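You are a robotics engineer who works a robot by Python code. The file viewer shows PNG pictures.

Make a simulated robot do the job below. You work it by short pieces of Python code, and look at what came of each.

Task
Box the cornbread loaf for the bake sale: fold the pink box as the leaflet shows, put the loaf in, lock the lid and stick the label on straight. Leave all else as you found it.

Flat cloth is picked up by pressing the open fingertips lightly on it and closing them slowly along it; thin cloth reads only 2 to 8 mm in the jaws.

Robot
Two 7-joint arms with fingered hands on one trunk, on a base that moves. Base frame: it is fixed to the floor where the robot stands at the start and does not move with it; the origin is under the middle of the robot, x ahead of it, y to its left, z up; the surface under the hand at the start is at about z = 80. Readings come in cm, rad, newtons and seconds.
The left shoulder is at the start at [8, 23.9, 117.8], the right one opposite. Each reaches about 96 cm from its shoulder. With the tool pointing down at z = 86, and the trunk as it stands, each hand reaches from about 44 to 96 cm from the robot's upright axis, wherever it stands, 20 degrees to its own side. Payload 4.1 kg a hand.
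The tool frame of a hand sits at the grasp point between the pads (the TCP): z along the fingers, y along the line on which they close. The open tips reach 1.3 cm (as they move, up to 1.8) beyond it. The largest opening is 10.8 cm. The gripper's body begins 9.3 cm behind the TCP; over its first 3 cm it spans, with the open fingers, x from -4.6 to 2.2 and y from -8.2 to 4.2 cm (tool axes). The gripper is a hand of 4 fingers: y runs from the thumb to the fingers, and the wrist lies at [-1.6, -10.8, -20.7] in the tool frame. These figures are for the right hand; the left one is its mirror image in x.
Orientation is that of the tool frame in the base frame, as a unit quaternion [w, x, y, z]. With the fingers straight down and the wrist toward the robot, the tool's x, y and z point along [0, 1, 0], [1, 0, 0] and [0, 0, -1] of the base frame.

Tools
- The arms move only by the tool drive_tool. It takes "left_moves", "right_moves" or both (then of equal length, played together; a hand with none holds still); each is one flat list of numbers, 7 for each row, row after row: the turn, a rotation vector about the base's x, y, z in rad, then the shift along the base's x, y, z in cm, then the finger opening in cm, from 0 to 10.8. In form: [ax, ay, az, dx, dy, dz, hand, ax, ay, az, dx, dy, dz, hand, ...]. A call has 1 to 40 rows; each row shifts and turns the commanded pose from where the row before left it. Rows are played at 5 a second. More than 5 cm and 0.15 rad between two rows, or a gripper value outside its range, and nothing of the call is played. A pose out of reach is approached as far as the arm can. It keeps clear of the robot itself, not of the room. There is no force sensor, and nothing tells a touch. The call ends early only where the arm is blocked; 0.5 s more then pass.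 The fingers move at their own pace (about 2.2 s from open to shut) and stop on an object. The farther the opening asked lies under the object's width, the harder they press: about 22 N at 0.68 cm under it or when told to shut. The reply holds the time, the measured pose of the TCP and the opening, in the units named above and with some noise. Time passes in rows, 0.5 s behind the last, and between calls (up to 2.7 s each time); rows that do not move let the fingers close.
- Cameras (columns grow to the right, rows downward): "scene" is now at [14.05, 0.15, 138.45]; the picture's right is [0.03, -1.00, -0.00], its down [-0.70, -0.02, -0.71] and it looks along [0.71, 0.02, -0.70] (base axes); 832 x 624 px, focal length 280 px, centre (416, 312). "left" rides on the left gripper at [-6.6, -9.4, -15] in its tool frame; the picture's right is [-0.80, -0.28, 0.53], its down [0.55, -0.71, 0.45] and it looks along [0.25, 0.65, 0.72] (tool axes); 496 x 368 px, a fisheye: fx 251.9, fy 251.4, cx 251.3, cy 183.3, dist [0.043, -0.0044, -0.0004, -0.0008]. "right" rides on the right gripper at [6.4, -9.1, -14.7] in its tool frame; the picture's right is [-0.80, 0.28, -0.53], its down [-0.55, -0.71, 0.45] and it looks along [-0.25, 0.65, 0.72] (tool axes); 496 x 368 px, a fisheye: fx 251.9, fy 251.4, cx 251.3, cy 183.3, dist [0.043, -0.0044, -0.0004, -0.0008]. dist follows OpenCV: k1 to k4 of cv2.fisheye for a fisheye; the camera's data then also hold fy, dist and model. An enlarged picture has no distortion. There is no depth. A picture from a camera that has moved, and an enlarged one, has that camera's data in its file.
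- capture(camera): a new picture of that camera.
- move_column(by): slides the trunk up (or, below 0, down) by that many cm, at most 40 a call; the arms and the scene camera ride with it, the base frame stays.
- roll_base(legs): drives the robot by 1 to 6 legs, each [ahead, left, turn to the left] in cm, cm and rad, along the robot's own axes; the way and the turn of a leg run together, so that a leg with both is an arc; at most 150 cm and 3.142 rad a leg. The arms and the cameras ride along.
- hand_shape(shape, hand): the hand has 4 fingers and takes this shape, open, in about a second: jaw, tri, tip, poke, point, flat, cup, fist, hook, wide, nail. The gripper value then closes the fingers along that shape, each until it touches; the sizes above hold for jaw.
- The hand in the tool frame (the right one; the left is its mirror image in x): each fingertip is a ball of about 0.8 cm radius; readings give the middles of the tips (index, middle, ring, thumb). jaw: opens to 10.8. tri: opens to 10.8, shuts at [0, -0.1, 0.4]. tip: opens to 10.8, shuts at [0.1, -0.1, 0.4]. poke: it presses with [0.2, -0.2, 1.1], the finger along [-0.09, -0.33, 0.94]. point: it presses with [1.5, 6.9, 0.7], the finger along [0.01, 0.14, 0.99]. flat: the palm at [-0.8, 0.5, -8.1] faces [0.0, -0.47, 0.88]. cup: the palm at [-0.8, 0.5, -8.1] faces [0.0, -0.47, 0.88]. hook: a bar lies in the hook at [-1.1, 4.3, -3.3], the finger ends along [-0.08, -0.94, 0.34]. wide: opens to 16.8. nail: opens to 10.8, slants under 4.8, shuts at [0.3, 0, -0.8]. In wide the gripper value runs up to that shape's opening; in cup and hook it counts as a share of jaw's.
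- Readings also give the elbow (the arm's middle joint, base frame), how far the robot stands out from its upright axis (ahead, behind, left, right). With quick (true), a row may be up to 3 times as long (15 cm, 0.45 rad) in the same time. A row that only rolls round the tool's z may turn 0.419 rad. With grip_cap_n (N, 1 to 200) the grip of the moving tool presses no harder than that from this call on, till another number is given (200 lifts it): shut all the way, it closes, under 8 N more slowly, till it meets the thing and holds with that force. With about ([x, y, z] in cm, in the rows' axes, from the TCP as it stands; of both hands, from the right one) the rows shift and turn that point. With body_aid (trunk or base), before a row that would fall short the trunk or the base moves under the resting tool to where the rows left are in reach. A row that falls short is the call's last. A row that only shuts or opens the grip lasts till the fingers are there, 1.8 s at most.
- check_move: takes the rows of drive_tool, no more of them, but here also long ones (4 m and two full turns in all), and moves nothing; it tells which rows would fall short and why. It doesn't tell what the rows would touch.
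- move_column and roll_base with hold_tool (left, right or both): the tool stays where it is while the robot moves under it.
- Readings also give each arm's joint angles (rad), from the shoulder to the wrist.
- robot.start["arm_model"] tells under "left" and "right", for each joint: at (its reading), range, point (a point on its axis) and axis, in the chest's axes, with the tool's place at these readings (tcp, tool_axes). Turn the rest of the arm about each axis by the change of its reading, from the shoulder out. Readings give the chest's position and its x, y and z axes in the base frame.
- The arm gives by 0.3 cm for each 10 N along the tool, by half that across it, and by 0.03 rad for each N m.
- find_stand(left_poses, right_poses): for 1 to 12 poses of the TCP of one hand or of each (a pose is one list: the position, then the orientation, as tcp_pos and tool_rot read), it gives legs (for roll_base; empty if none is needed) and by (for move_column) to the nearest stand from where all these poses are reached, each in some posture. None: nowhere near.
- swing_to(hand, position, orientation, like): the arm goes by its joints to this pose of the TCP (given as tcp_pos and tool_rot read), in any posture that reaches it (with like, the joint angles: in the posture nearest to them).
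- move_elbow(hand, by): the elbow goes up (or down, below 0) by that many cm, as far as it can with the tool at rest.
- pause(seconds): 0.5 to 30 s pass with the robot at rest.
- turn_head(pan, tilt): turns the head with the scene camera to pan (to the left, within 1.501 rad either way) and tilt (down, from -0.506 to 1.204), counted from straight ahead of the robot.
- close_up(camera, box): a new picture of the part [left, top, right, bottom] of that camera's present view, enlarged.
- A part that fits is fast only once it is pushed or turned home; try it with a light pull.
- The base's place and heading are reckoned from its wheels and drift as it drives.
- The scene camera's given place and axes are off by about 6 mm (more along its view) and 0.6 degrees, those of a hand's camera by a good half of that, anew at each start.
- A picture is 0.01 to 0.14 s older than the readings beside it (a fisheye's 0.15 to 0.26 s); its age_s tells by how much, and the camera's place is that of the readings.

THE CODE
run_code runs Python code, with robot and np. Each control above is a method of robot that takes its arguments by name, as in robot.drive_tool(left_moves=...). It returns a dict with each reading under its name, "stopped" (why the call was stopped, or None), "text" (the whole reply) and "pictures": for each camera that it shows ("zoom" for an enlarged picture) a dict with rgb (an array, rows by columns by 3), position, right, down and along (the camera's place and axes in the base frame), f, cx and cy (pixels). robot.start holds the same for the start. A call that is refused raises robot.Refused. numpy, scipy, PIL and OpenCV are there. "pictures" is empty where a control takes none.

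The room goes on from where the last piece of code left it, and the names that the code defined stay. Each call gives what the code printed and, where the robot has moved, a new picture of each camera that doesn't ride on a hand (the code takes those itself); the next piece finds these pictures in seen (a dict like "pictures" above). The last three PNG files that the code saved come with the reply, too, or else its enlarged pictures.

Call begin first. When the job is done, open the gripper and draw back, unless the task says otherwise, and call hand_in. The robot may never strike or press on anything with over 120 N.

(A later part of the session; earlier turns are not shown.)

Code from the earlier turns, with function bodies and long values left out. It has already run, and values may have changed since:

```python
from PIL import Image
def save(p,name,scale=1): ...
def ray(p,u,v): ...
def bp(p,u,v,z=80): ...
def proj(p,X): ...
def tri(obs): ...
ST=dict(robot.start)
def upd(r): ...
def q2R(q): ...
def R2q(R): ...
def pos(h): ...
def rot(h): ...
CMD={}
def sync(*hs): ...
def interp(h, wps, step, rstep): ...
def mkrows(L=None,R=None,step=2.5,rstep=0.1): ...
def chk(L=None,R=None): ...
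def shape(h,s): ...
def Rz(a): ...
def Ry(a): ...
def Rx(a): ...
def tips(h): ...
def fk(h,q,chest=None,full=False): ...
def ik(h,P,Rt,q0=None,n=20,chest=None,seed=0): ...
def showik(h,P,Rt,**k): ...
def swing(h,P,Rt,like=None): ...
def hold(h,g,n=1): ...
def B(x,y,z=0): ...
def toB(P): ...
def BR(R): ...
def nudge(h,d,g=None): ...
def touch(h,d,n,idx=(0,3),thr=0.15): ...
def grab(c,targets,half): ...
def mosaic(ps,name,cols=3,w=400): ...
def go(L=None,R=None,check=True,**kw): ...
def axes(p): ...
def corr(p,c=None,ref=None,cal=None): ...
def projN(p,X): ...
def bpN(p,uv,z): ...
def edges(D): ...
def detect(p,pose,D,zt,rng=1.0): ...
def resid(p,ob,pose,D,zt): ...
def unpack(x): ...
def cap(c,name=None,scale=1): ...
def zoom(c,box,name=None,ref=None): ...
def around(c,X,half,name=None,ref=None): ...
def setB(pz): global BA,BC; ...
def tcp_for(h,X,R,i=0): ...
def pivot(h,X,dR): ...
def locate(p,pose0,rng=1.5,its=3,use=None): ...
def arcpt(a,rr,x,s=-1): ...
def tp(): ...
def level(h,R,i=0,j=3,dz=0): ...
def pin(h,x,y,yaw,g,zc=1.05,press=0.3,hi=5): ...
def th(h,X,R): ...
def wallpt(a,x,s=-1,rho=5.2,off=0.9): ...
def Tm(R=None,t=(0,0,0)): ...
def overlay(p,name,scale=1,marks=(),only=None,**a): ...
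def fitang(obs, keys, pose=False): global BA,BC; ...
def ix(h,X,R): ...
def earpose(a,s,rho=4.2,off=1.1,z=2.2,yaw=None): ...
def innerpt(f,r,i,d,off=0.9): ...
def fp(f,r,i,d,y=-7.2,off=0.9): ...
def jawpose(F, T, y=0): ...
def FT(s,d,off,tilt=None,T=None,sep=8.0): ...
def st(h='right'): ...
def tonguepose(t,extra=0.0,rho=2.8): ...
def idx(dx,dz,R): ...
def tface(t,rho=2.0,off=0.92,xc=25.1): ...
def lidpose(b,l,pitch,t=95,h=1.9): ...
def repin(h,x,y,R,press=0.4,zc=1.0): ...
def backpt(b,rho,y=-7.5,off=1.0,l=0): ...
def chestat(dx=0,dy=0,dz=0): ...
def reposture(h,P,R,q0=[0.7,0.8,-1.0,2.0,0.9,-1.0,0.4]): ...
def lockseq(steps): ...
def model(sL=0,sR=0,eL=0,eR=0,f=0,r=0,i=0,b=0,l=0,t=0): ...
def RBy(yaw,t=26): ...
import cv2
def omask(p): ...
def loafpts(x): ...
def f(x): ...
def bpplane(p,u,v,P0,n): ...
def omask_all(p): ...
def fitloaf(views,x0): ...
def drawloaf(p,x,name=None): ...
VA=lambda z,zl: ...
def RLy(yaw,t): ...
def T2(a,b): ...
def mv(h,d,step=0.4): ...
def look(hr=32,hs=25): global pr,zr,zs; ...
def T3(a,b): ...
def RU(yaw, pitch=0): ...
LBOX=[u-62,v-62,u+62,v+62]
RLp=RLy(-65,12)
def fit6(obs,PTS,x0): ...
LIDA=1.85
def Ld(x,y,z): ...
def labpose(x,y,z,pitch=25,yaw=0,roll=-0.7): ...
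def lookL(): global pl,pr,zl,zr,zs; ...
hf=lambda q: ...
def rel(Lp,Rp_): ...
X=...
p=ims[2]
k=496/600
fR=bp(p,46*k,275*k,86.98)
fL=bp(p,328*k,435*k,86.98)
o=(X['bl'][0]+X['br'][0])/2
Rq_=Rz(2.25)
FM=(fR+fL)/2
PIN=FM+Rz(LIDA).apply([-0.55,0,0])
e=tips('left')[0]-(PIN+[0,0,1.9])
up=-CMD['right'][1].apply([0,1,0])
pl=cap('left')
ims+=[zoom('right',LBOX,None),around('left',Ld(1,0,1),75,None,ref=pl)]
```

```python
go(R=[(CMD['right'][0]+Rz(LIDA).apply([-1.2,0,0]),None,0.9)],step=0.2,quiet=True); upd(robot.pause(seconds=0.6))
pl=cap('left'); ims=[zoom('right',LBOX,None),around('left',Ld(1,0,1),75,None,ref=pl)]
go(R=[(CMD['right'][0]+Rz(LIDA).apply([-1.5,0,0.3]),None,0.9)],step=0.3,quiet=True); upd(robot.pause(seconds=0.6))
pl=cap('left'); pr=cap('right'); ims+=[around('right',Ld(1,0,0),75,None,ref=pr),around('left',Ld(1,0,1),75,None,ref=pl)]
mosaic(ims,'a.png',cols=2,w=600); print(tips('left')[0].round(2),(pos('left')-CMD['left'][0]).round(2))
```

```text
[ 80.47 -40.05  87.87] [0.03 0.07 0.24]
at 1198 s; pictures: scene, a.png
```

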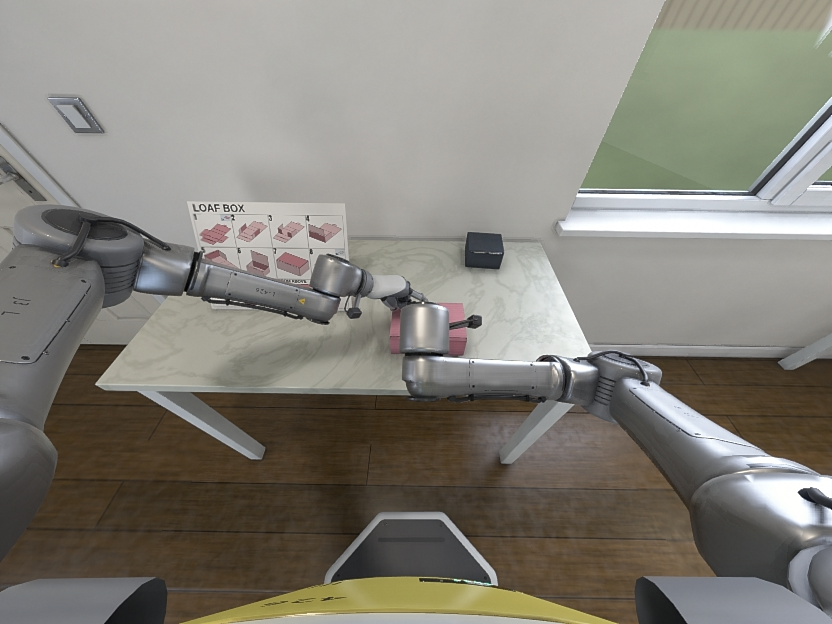

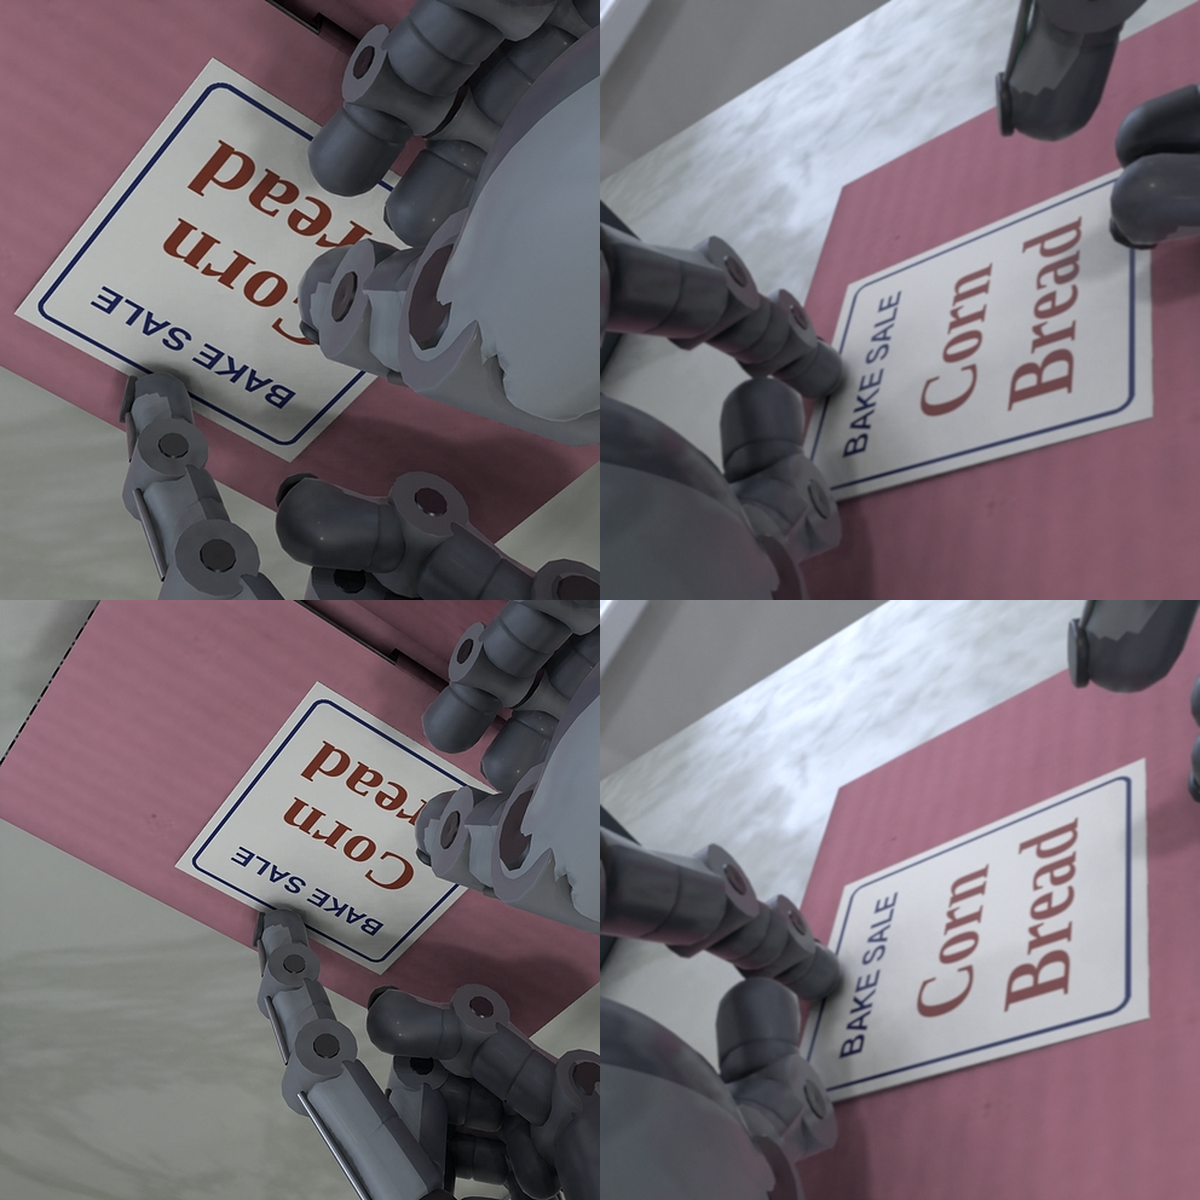

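```python
go(R=[(CMD['right'][0]+[-1,0,5],None,3),(np.array([78,-63,97.]),RU(0,15),3)],step=2.5)
go(L=[(CMD['left'][0]+[0,0,1],None)],step=0.3,quiet=True); go(L=[ix('left',Ld(3.5,9,7),RLp)],step=2); upd(robot.pause(seconds=0.6))
zs=around('scene',Ld(0,0,-1),42,'z.png'); pl=cap('left'); zl=around('left',Ld(0,0,0),100,None,ref=pl); Image.fromarray(zl['rgb']).resize((992,992),Image.LANCZOS).save('z2.png')
```

```text
right at [ 77.74 -63.07  97.1 ] err [-0.26 -0.07  0.1 ] rot err 0.007 open 3.0 elbow [46.04, -92.38, 114.15]
left at [ 78.04 -24.77  92.73] err [ 0.01 -0.03  0.1 ] rot err 0.003 open 0.02 elbow [51.48, 9.32, 129.1]
at 1207 s; pictures: scene, z.png, z2.png
```

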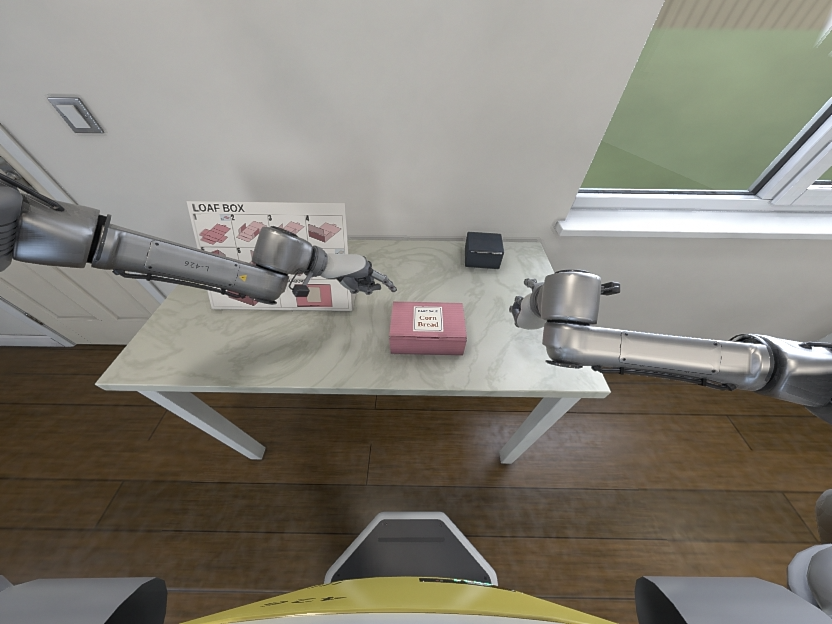

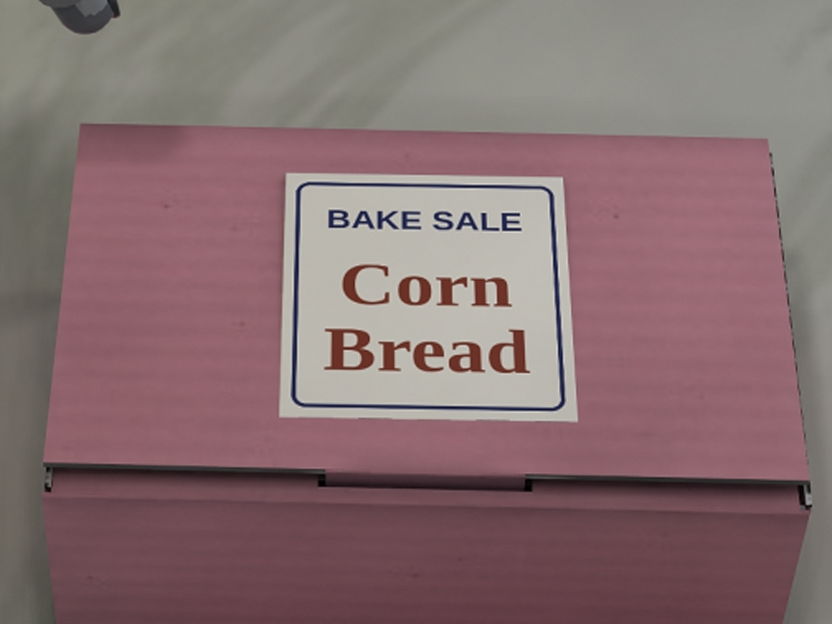

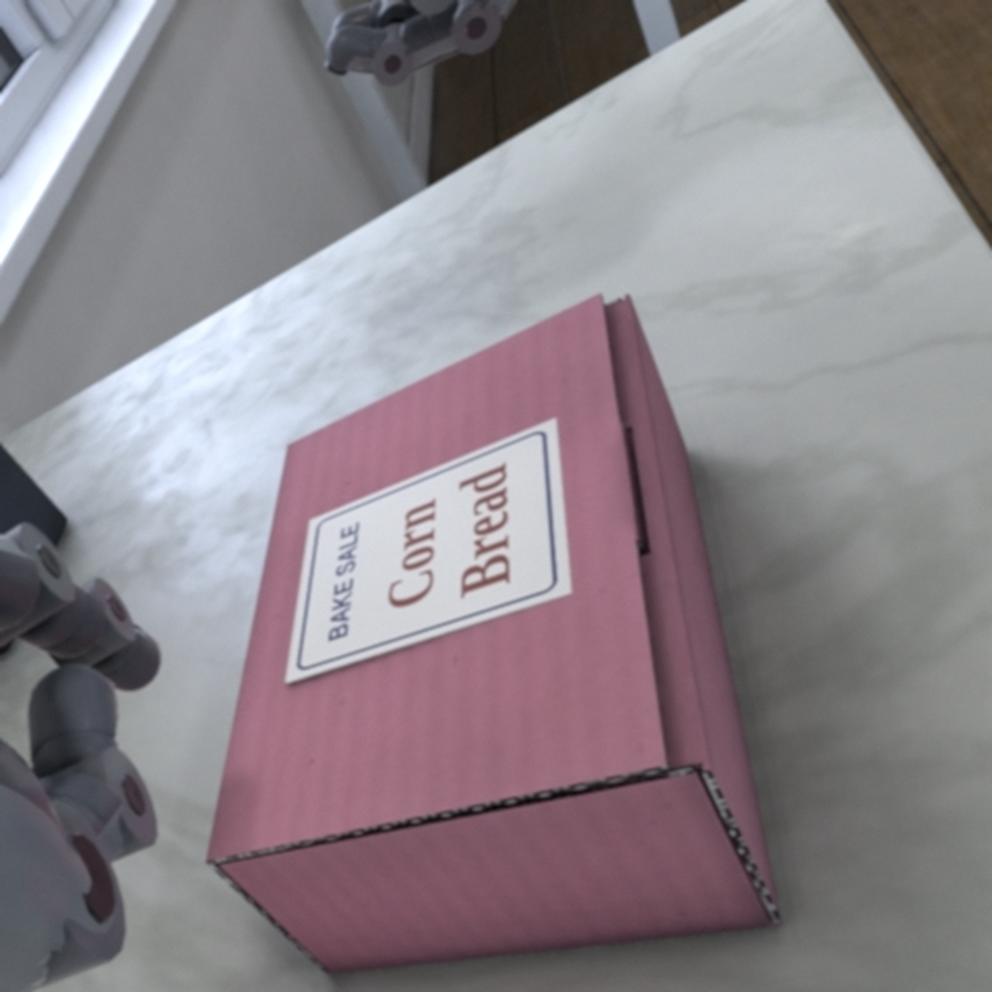

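```python
def homog(lid,lab):
    H=cv2.getPerspectiveTransform(np.float32(lid),np.float32([[5.9,9.56],[5.9,-9.56],[-5.9,-9.56],[-5.9,9.56]]))
    q=cv2.perspectiveTransform(np.float32([lab]),H)[0]; ey=(q[0]-q[1]+q[3]-q[2])/2; ex=(q[0]+q[1]-q[2]-q[3])/2
    print(q.round(2).tolist(),'centre',q.mean(0).round(2),'yaw',np.degrees(np.arctan2(-ey[0],ey[1])).round(2),np.degrees(np.arctan2(ex[1],ex[0])).round(2))
homog([(80,123),(768,139),(807,480),(44,462)],[(286,173),(563,177),(578,422),(279,417)])
def press(x,y):
    go(L=[ix('left',Ld(x,y+0.1,2.6),RLp),ix('left',Ld(x,y+0.1,1.35),RLp)],step=1.2,quiet=True)
    e0=(pos('left')-CMD['left'][0])[2]
    for i in range(8):
        nudge('left',[0,0,-0.25 if i<2 else -0.15]); lag=(pos('left')-CMD['left'][0])[2]
        if lag>0.33 and i>=2: break
    upd(robot.pause(seconds=1.5)); print((x,y),'tip',tips('left')[0].round(2),'lag %.2f (e0 %.2f)'%((pos('left')-CMD['left'][0])[2],e0))
    im=around('scene',Ld(0,0,-1),42)
    go(L=[(CMD['left'][0]+[0,0,1.0],None),(CMD['left'][0]+[0,0,2.2],None)],step=0.6,quiet=True); return im
im=press(0,0); upd(robot.pause(seconds=0.5)); mosaic([im,around('scene',Ld(0,0,-1),42)],'a.png',cols=2,w=700)
```

```text
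[[4.179999828338623, 3.7799999713897705], [4.28000020980835, -3.809999942779541], [-4.230000019073486, -3.890000104904175], [-4.289999961853027, 3.7200000286102295]] centre [-0.02 -0.05] yaw 0.59 0.5
(0, 0) tip [ 76.44 -40.29  87.63] lag 0.40 (e0 0.12)
at 1216 s; pictures: scene, a.png
```

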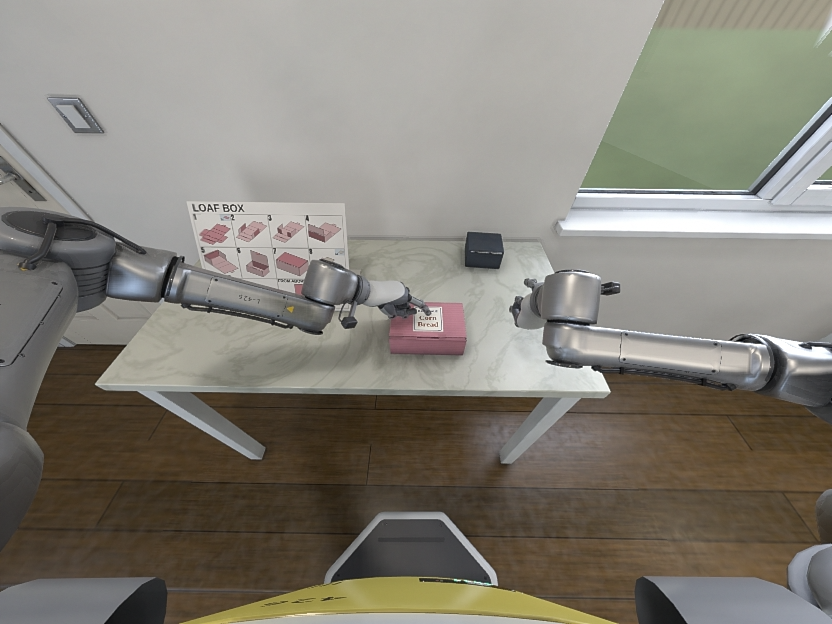

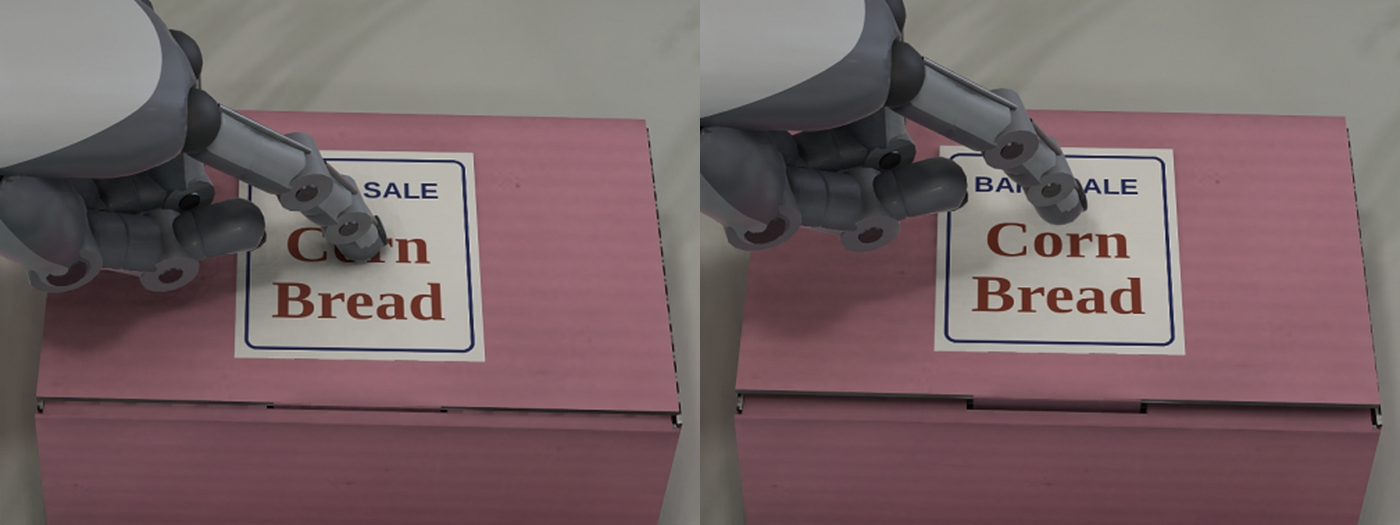

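```python
ims=[]
for x,y in((3.0,-2.7),(3.0,2.7),(-3.0,2.7),(-3.0,-2.7),(-5.1,0)):
    ims.append(press(x,y))
go(L=[ix('left',Ld(0,14,9),RLp)],step=2); upd(robot.pause(seconds=0.6))
ims.append(around('scene',Ld(0,0,-1),42))
mosaic(ims,'a.png',cols=3,w=500); save(ims[-1],'z.png')
```

```text
(3.0, -2.7) tip [ 79.78 -42.88  87.72] lag 0.40 (e0 0.17)
(3.0, 2.7) tip [ 79.24 -37.37  87.59] lag 0.37 (e0 0.13)
(-3.0, 2.7) tip [ 73.33 -37.57  87.42] lag 0.29 (e0 0.19)
(-3.0, -2.7) tip [ 73.67 -43.14  87.48] lag 0.30 (e0 0.01)
(-5.1, 0) tip [ 71.47 -40.4   87.41] lag 0.30 (e0 0.02)
left at [ 74.21 -19.71  94.81] err [-0.12 -0.03  0.13] rot err 0.005 open 0.0 elbow [47.18, 13.24, 131.74]
at 1261 s; pictures: scene, a.png, z.png
```

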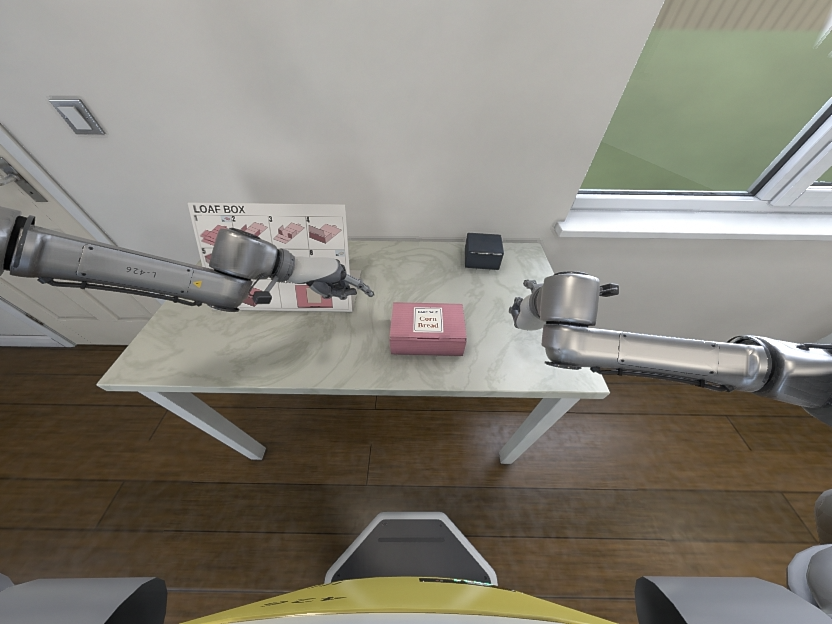

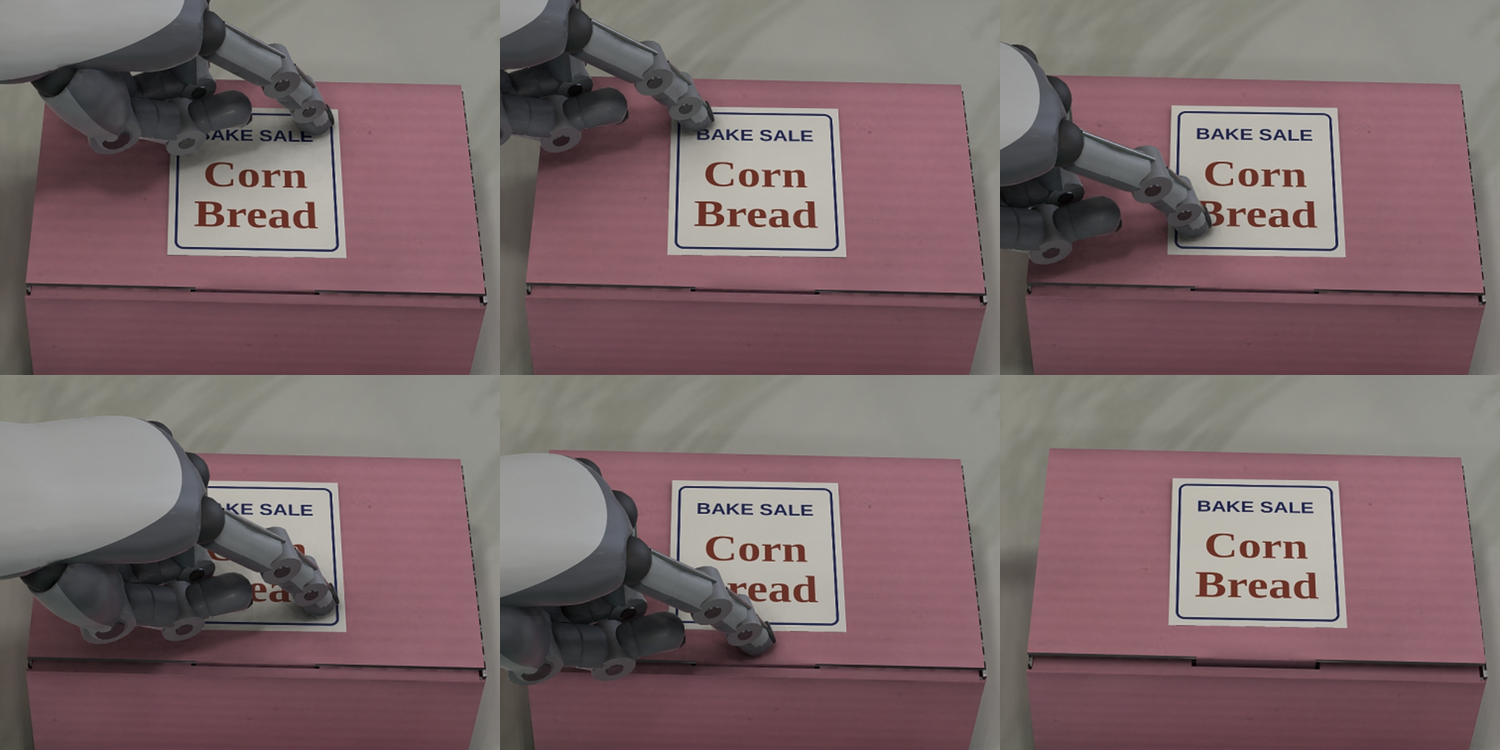

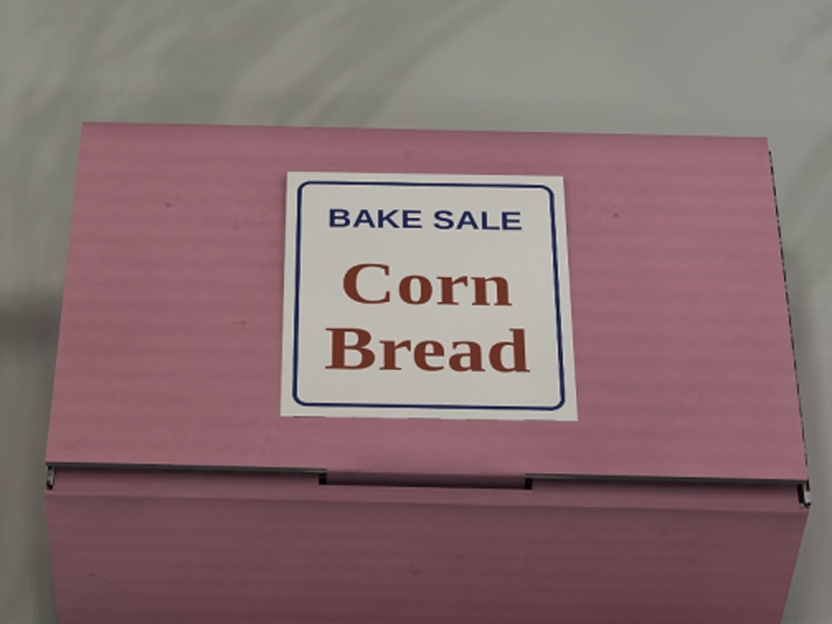

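```python
go(L=[ix('left',Ld(7,15,-2),RLy(-80,20))],step=2); upd(robot.pause(seconds=0.6))
pl=cap('left'); side=around('left',Ld(0,8,-2.5),70,None,ref=pl)
go(L=[ix('left',Ld(2,17,10),RLp),ix('left',Ld(-6,24,16),RLp)],step=3)
go(R=[(np.array([72,-68,103.]),RU(-5,15),8)],step=3)
shape('left','jaw'); hold('left',10.8,3); shape('right','jaw'); hold('right',10.8,3)
r=upd(robot.roll_base(legs=[[-10,0,0]])); sync(); upd(robot.pause(seconds=1))
a=around('scene',Ld(0,0,-3),42)
for k in range(3): upd(robot.pause(seconds=30))
b=around('scene',Ld(0,0,-3),42)
mosaic([a,b],'a.png',cols=2,w=750); Image.fromarray(side['rgb']).resize((800,800),Image.LANCZOS).save('z2.png')
print(pos('left'),pos('right'),ST['left_opening'],ST['right_opening'])
d=around('scene',np.array([110,-59,85]),35,'z.png')
```

```text
left at [ 83.06 -18.38  82.86] err [-0.07  0.08  0.1 ] rot err 0.007 open 0.0 elbow [53.69, 5.41, 118.61]
left at [ 67.96  -9.73 101.67] err [-0.05  0.15 -0.01] rot err 0.001 open 0.0 elbow [37.15, 18.07, 137.83]
right at [ 71.83 -67.82 103.32] err [-0.17  0.18  0.32] rot err 0.015 open 8.11 elbow [38.49, -86.54, 98.06]
left jaw 10.14 [[-0.85, 6.18, 0.41], [1.05, 5.26, 0.54], [2.75, 5.32, 0.27], [0.58, -5.47, 0.4]]
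right jaw 10.58 [[0.8, 5.76, 0.53], [-1.02, 6.11, 0.39], [-2.79, 5.29, 0.18], [-0.71, -6.1, 0.19]]
[ 57.99 -10.31 101.66] [ 61.95 -68.64 103.15] 10.52 10.57
at 1365 s; pictures: scene, a.png, z2.png, z.png
```

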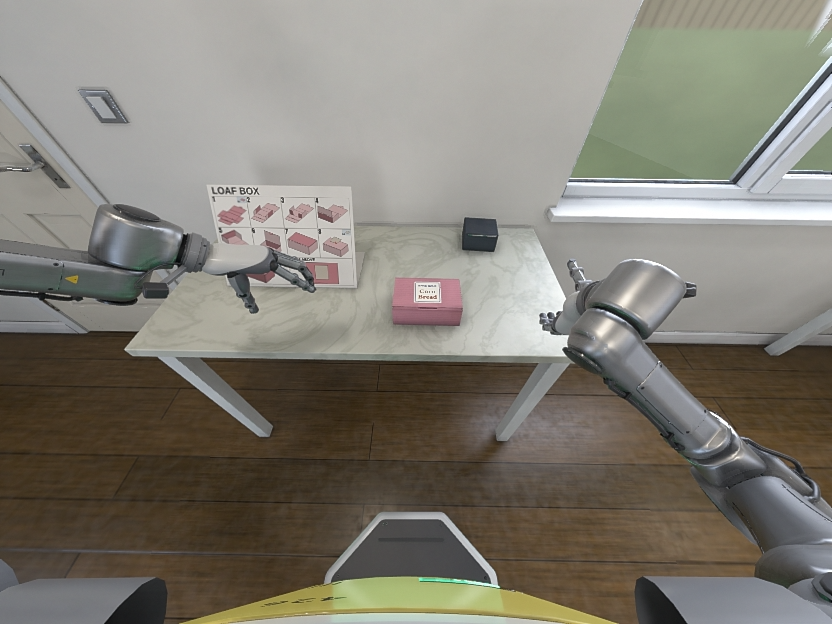

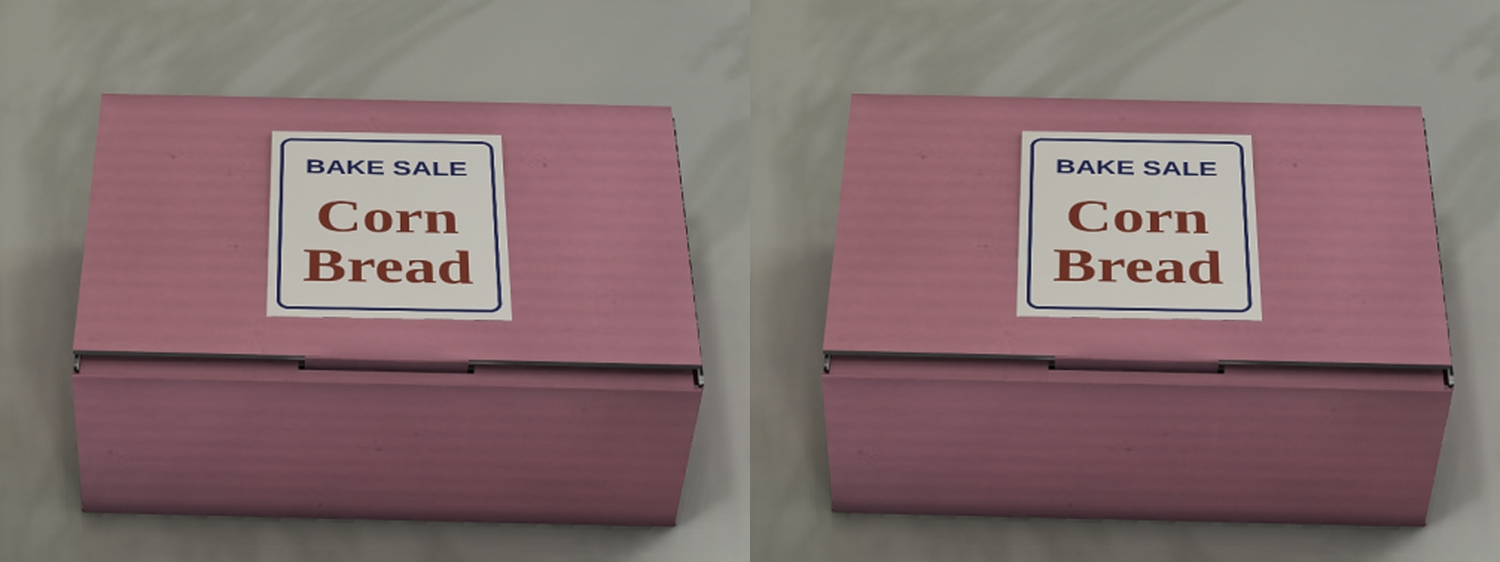

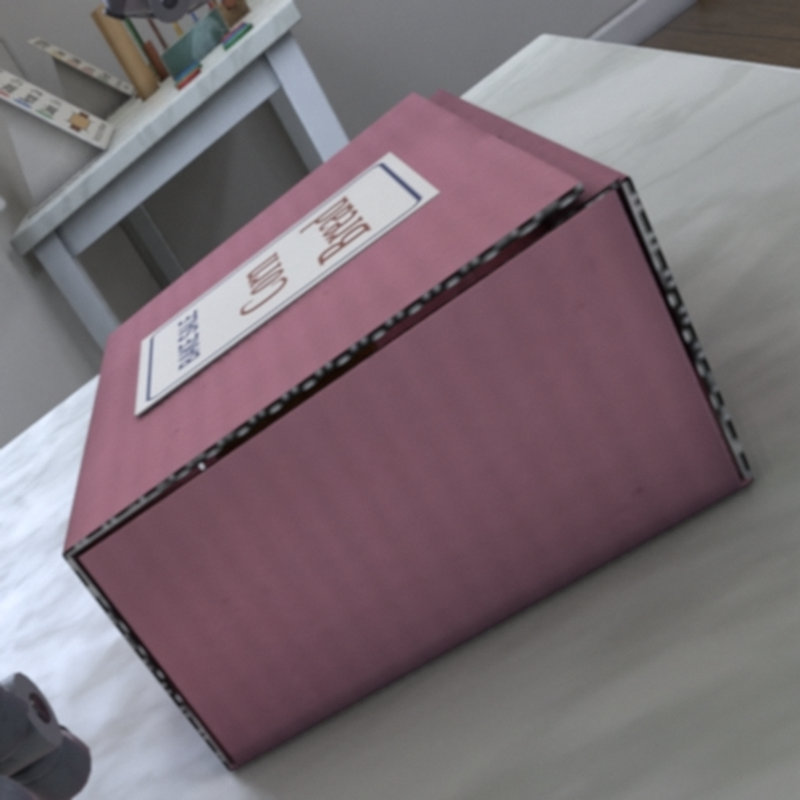

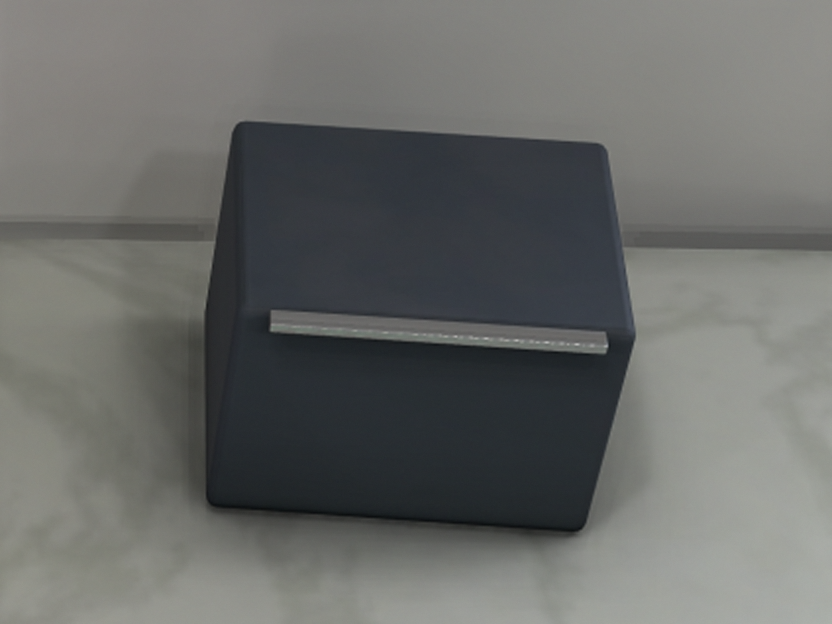

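Request:
hand_in()

```text
Handed in.
```

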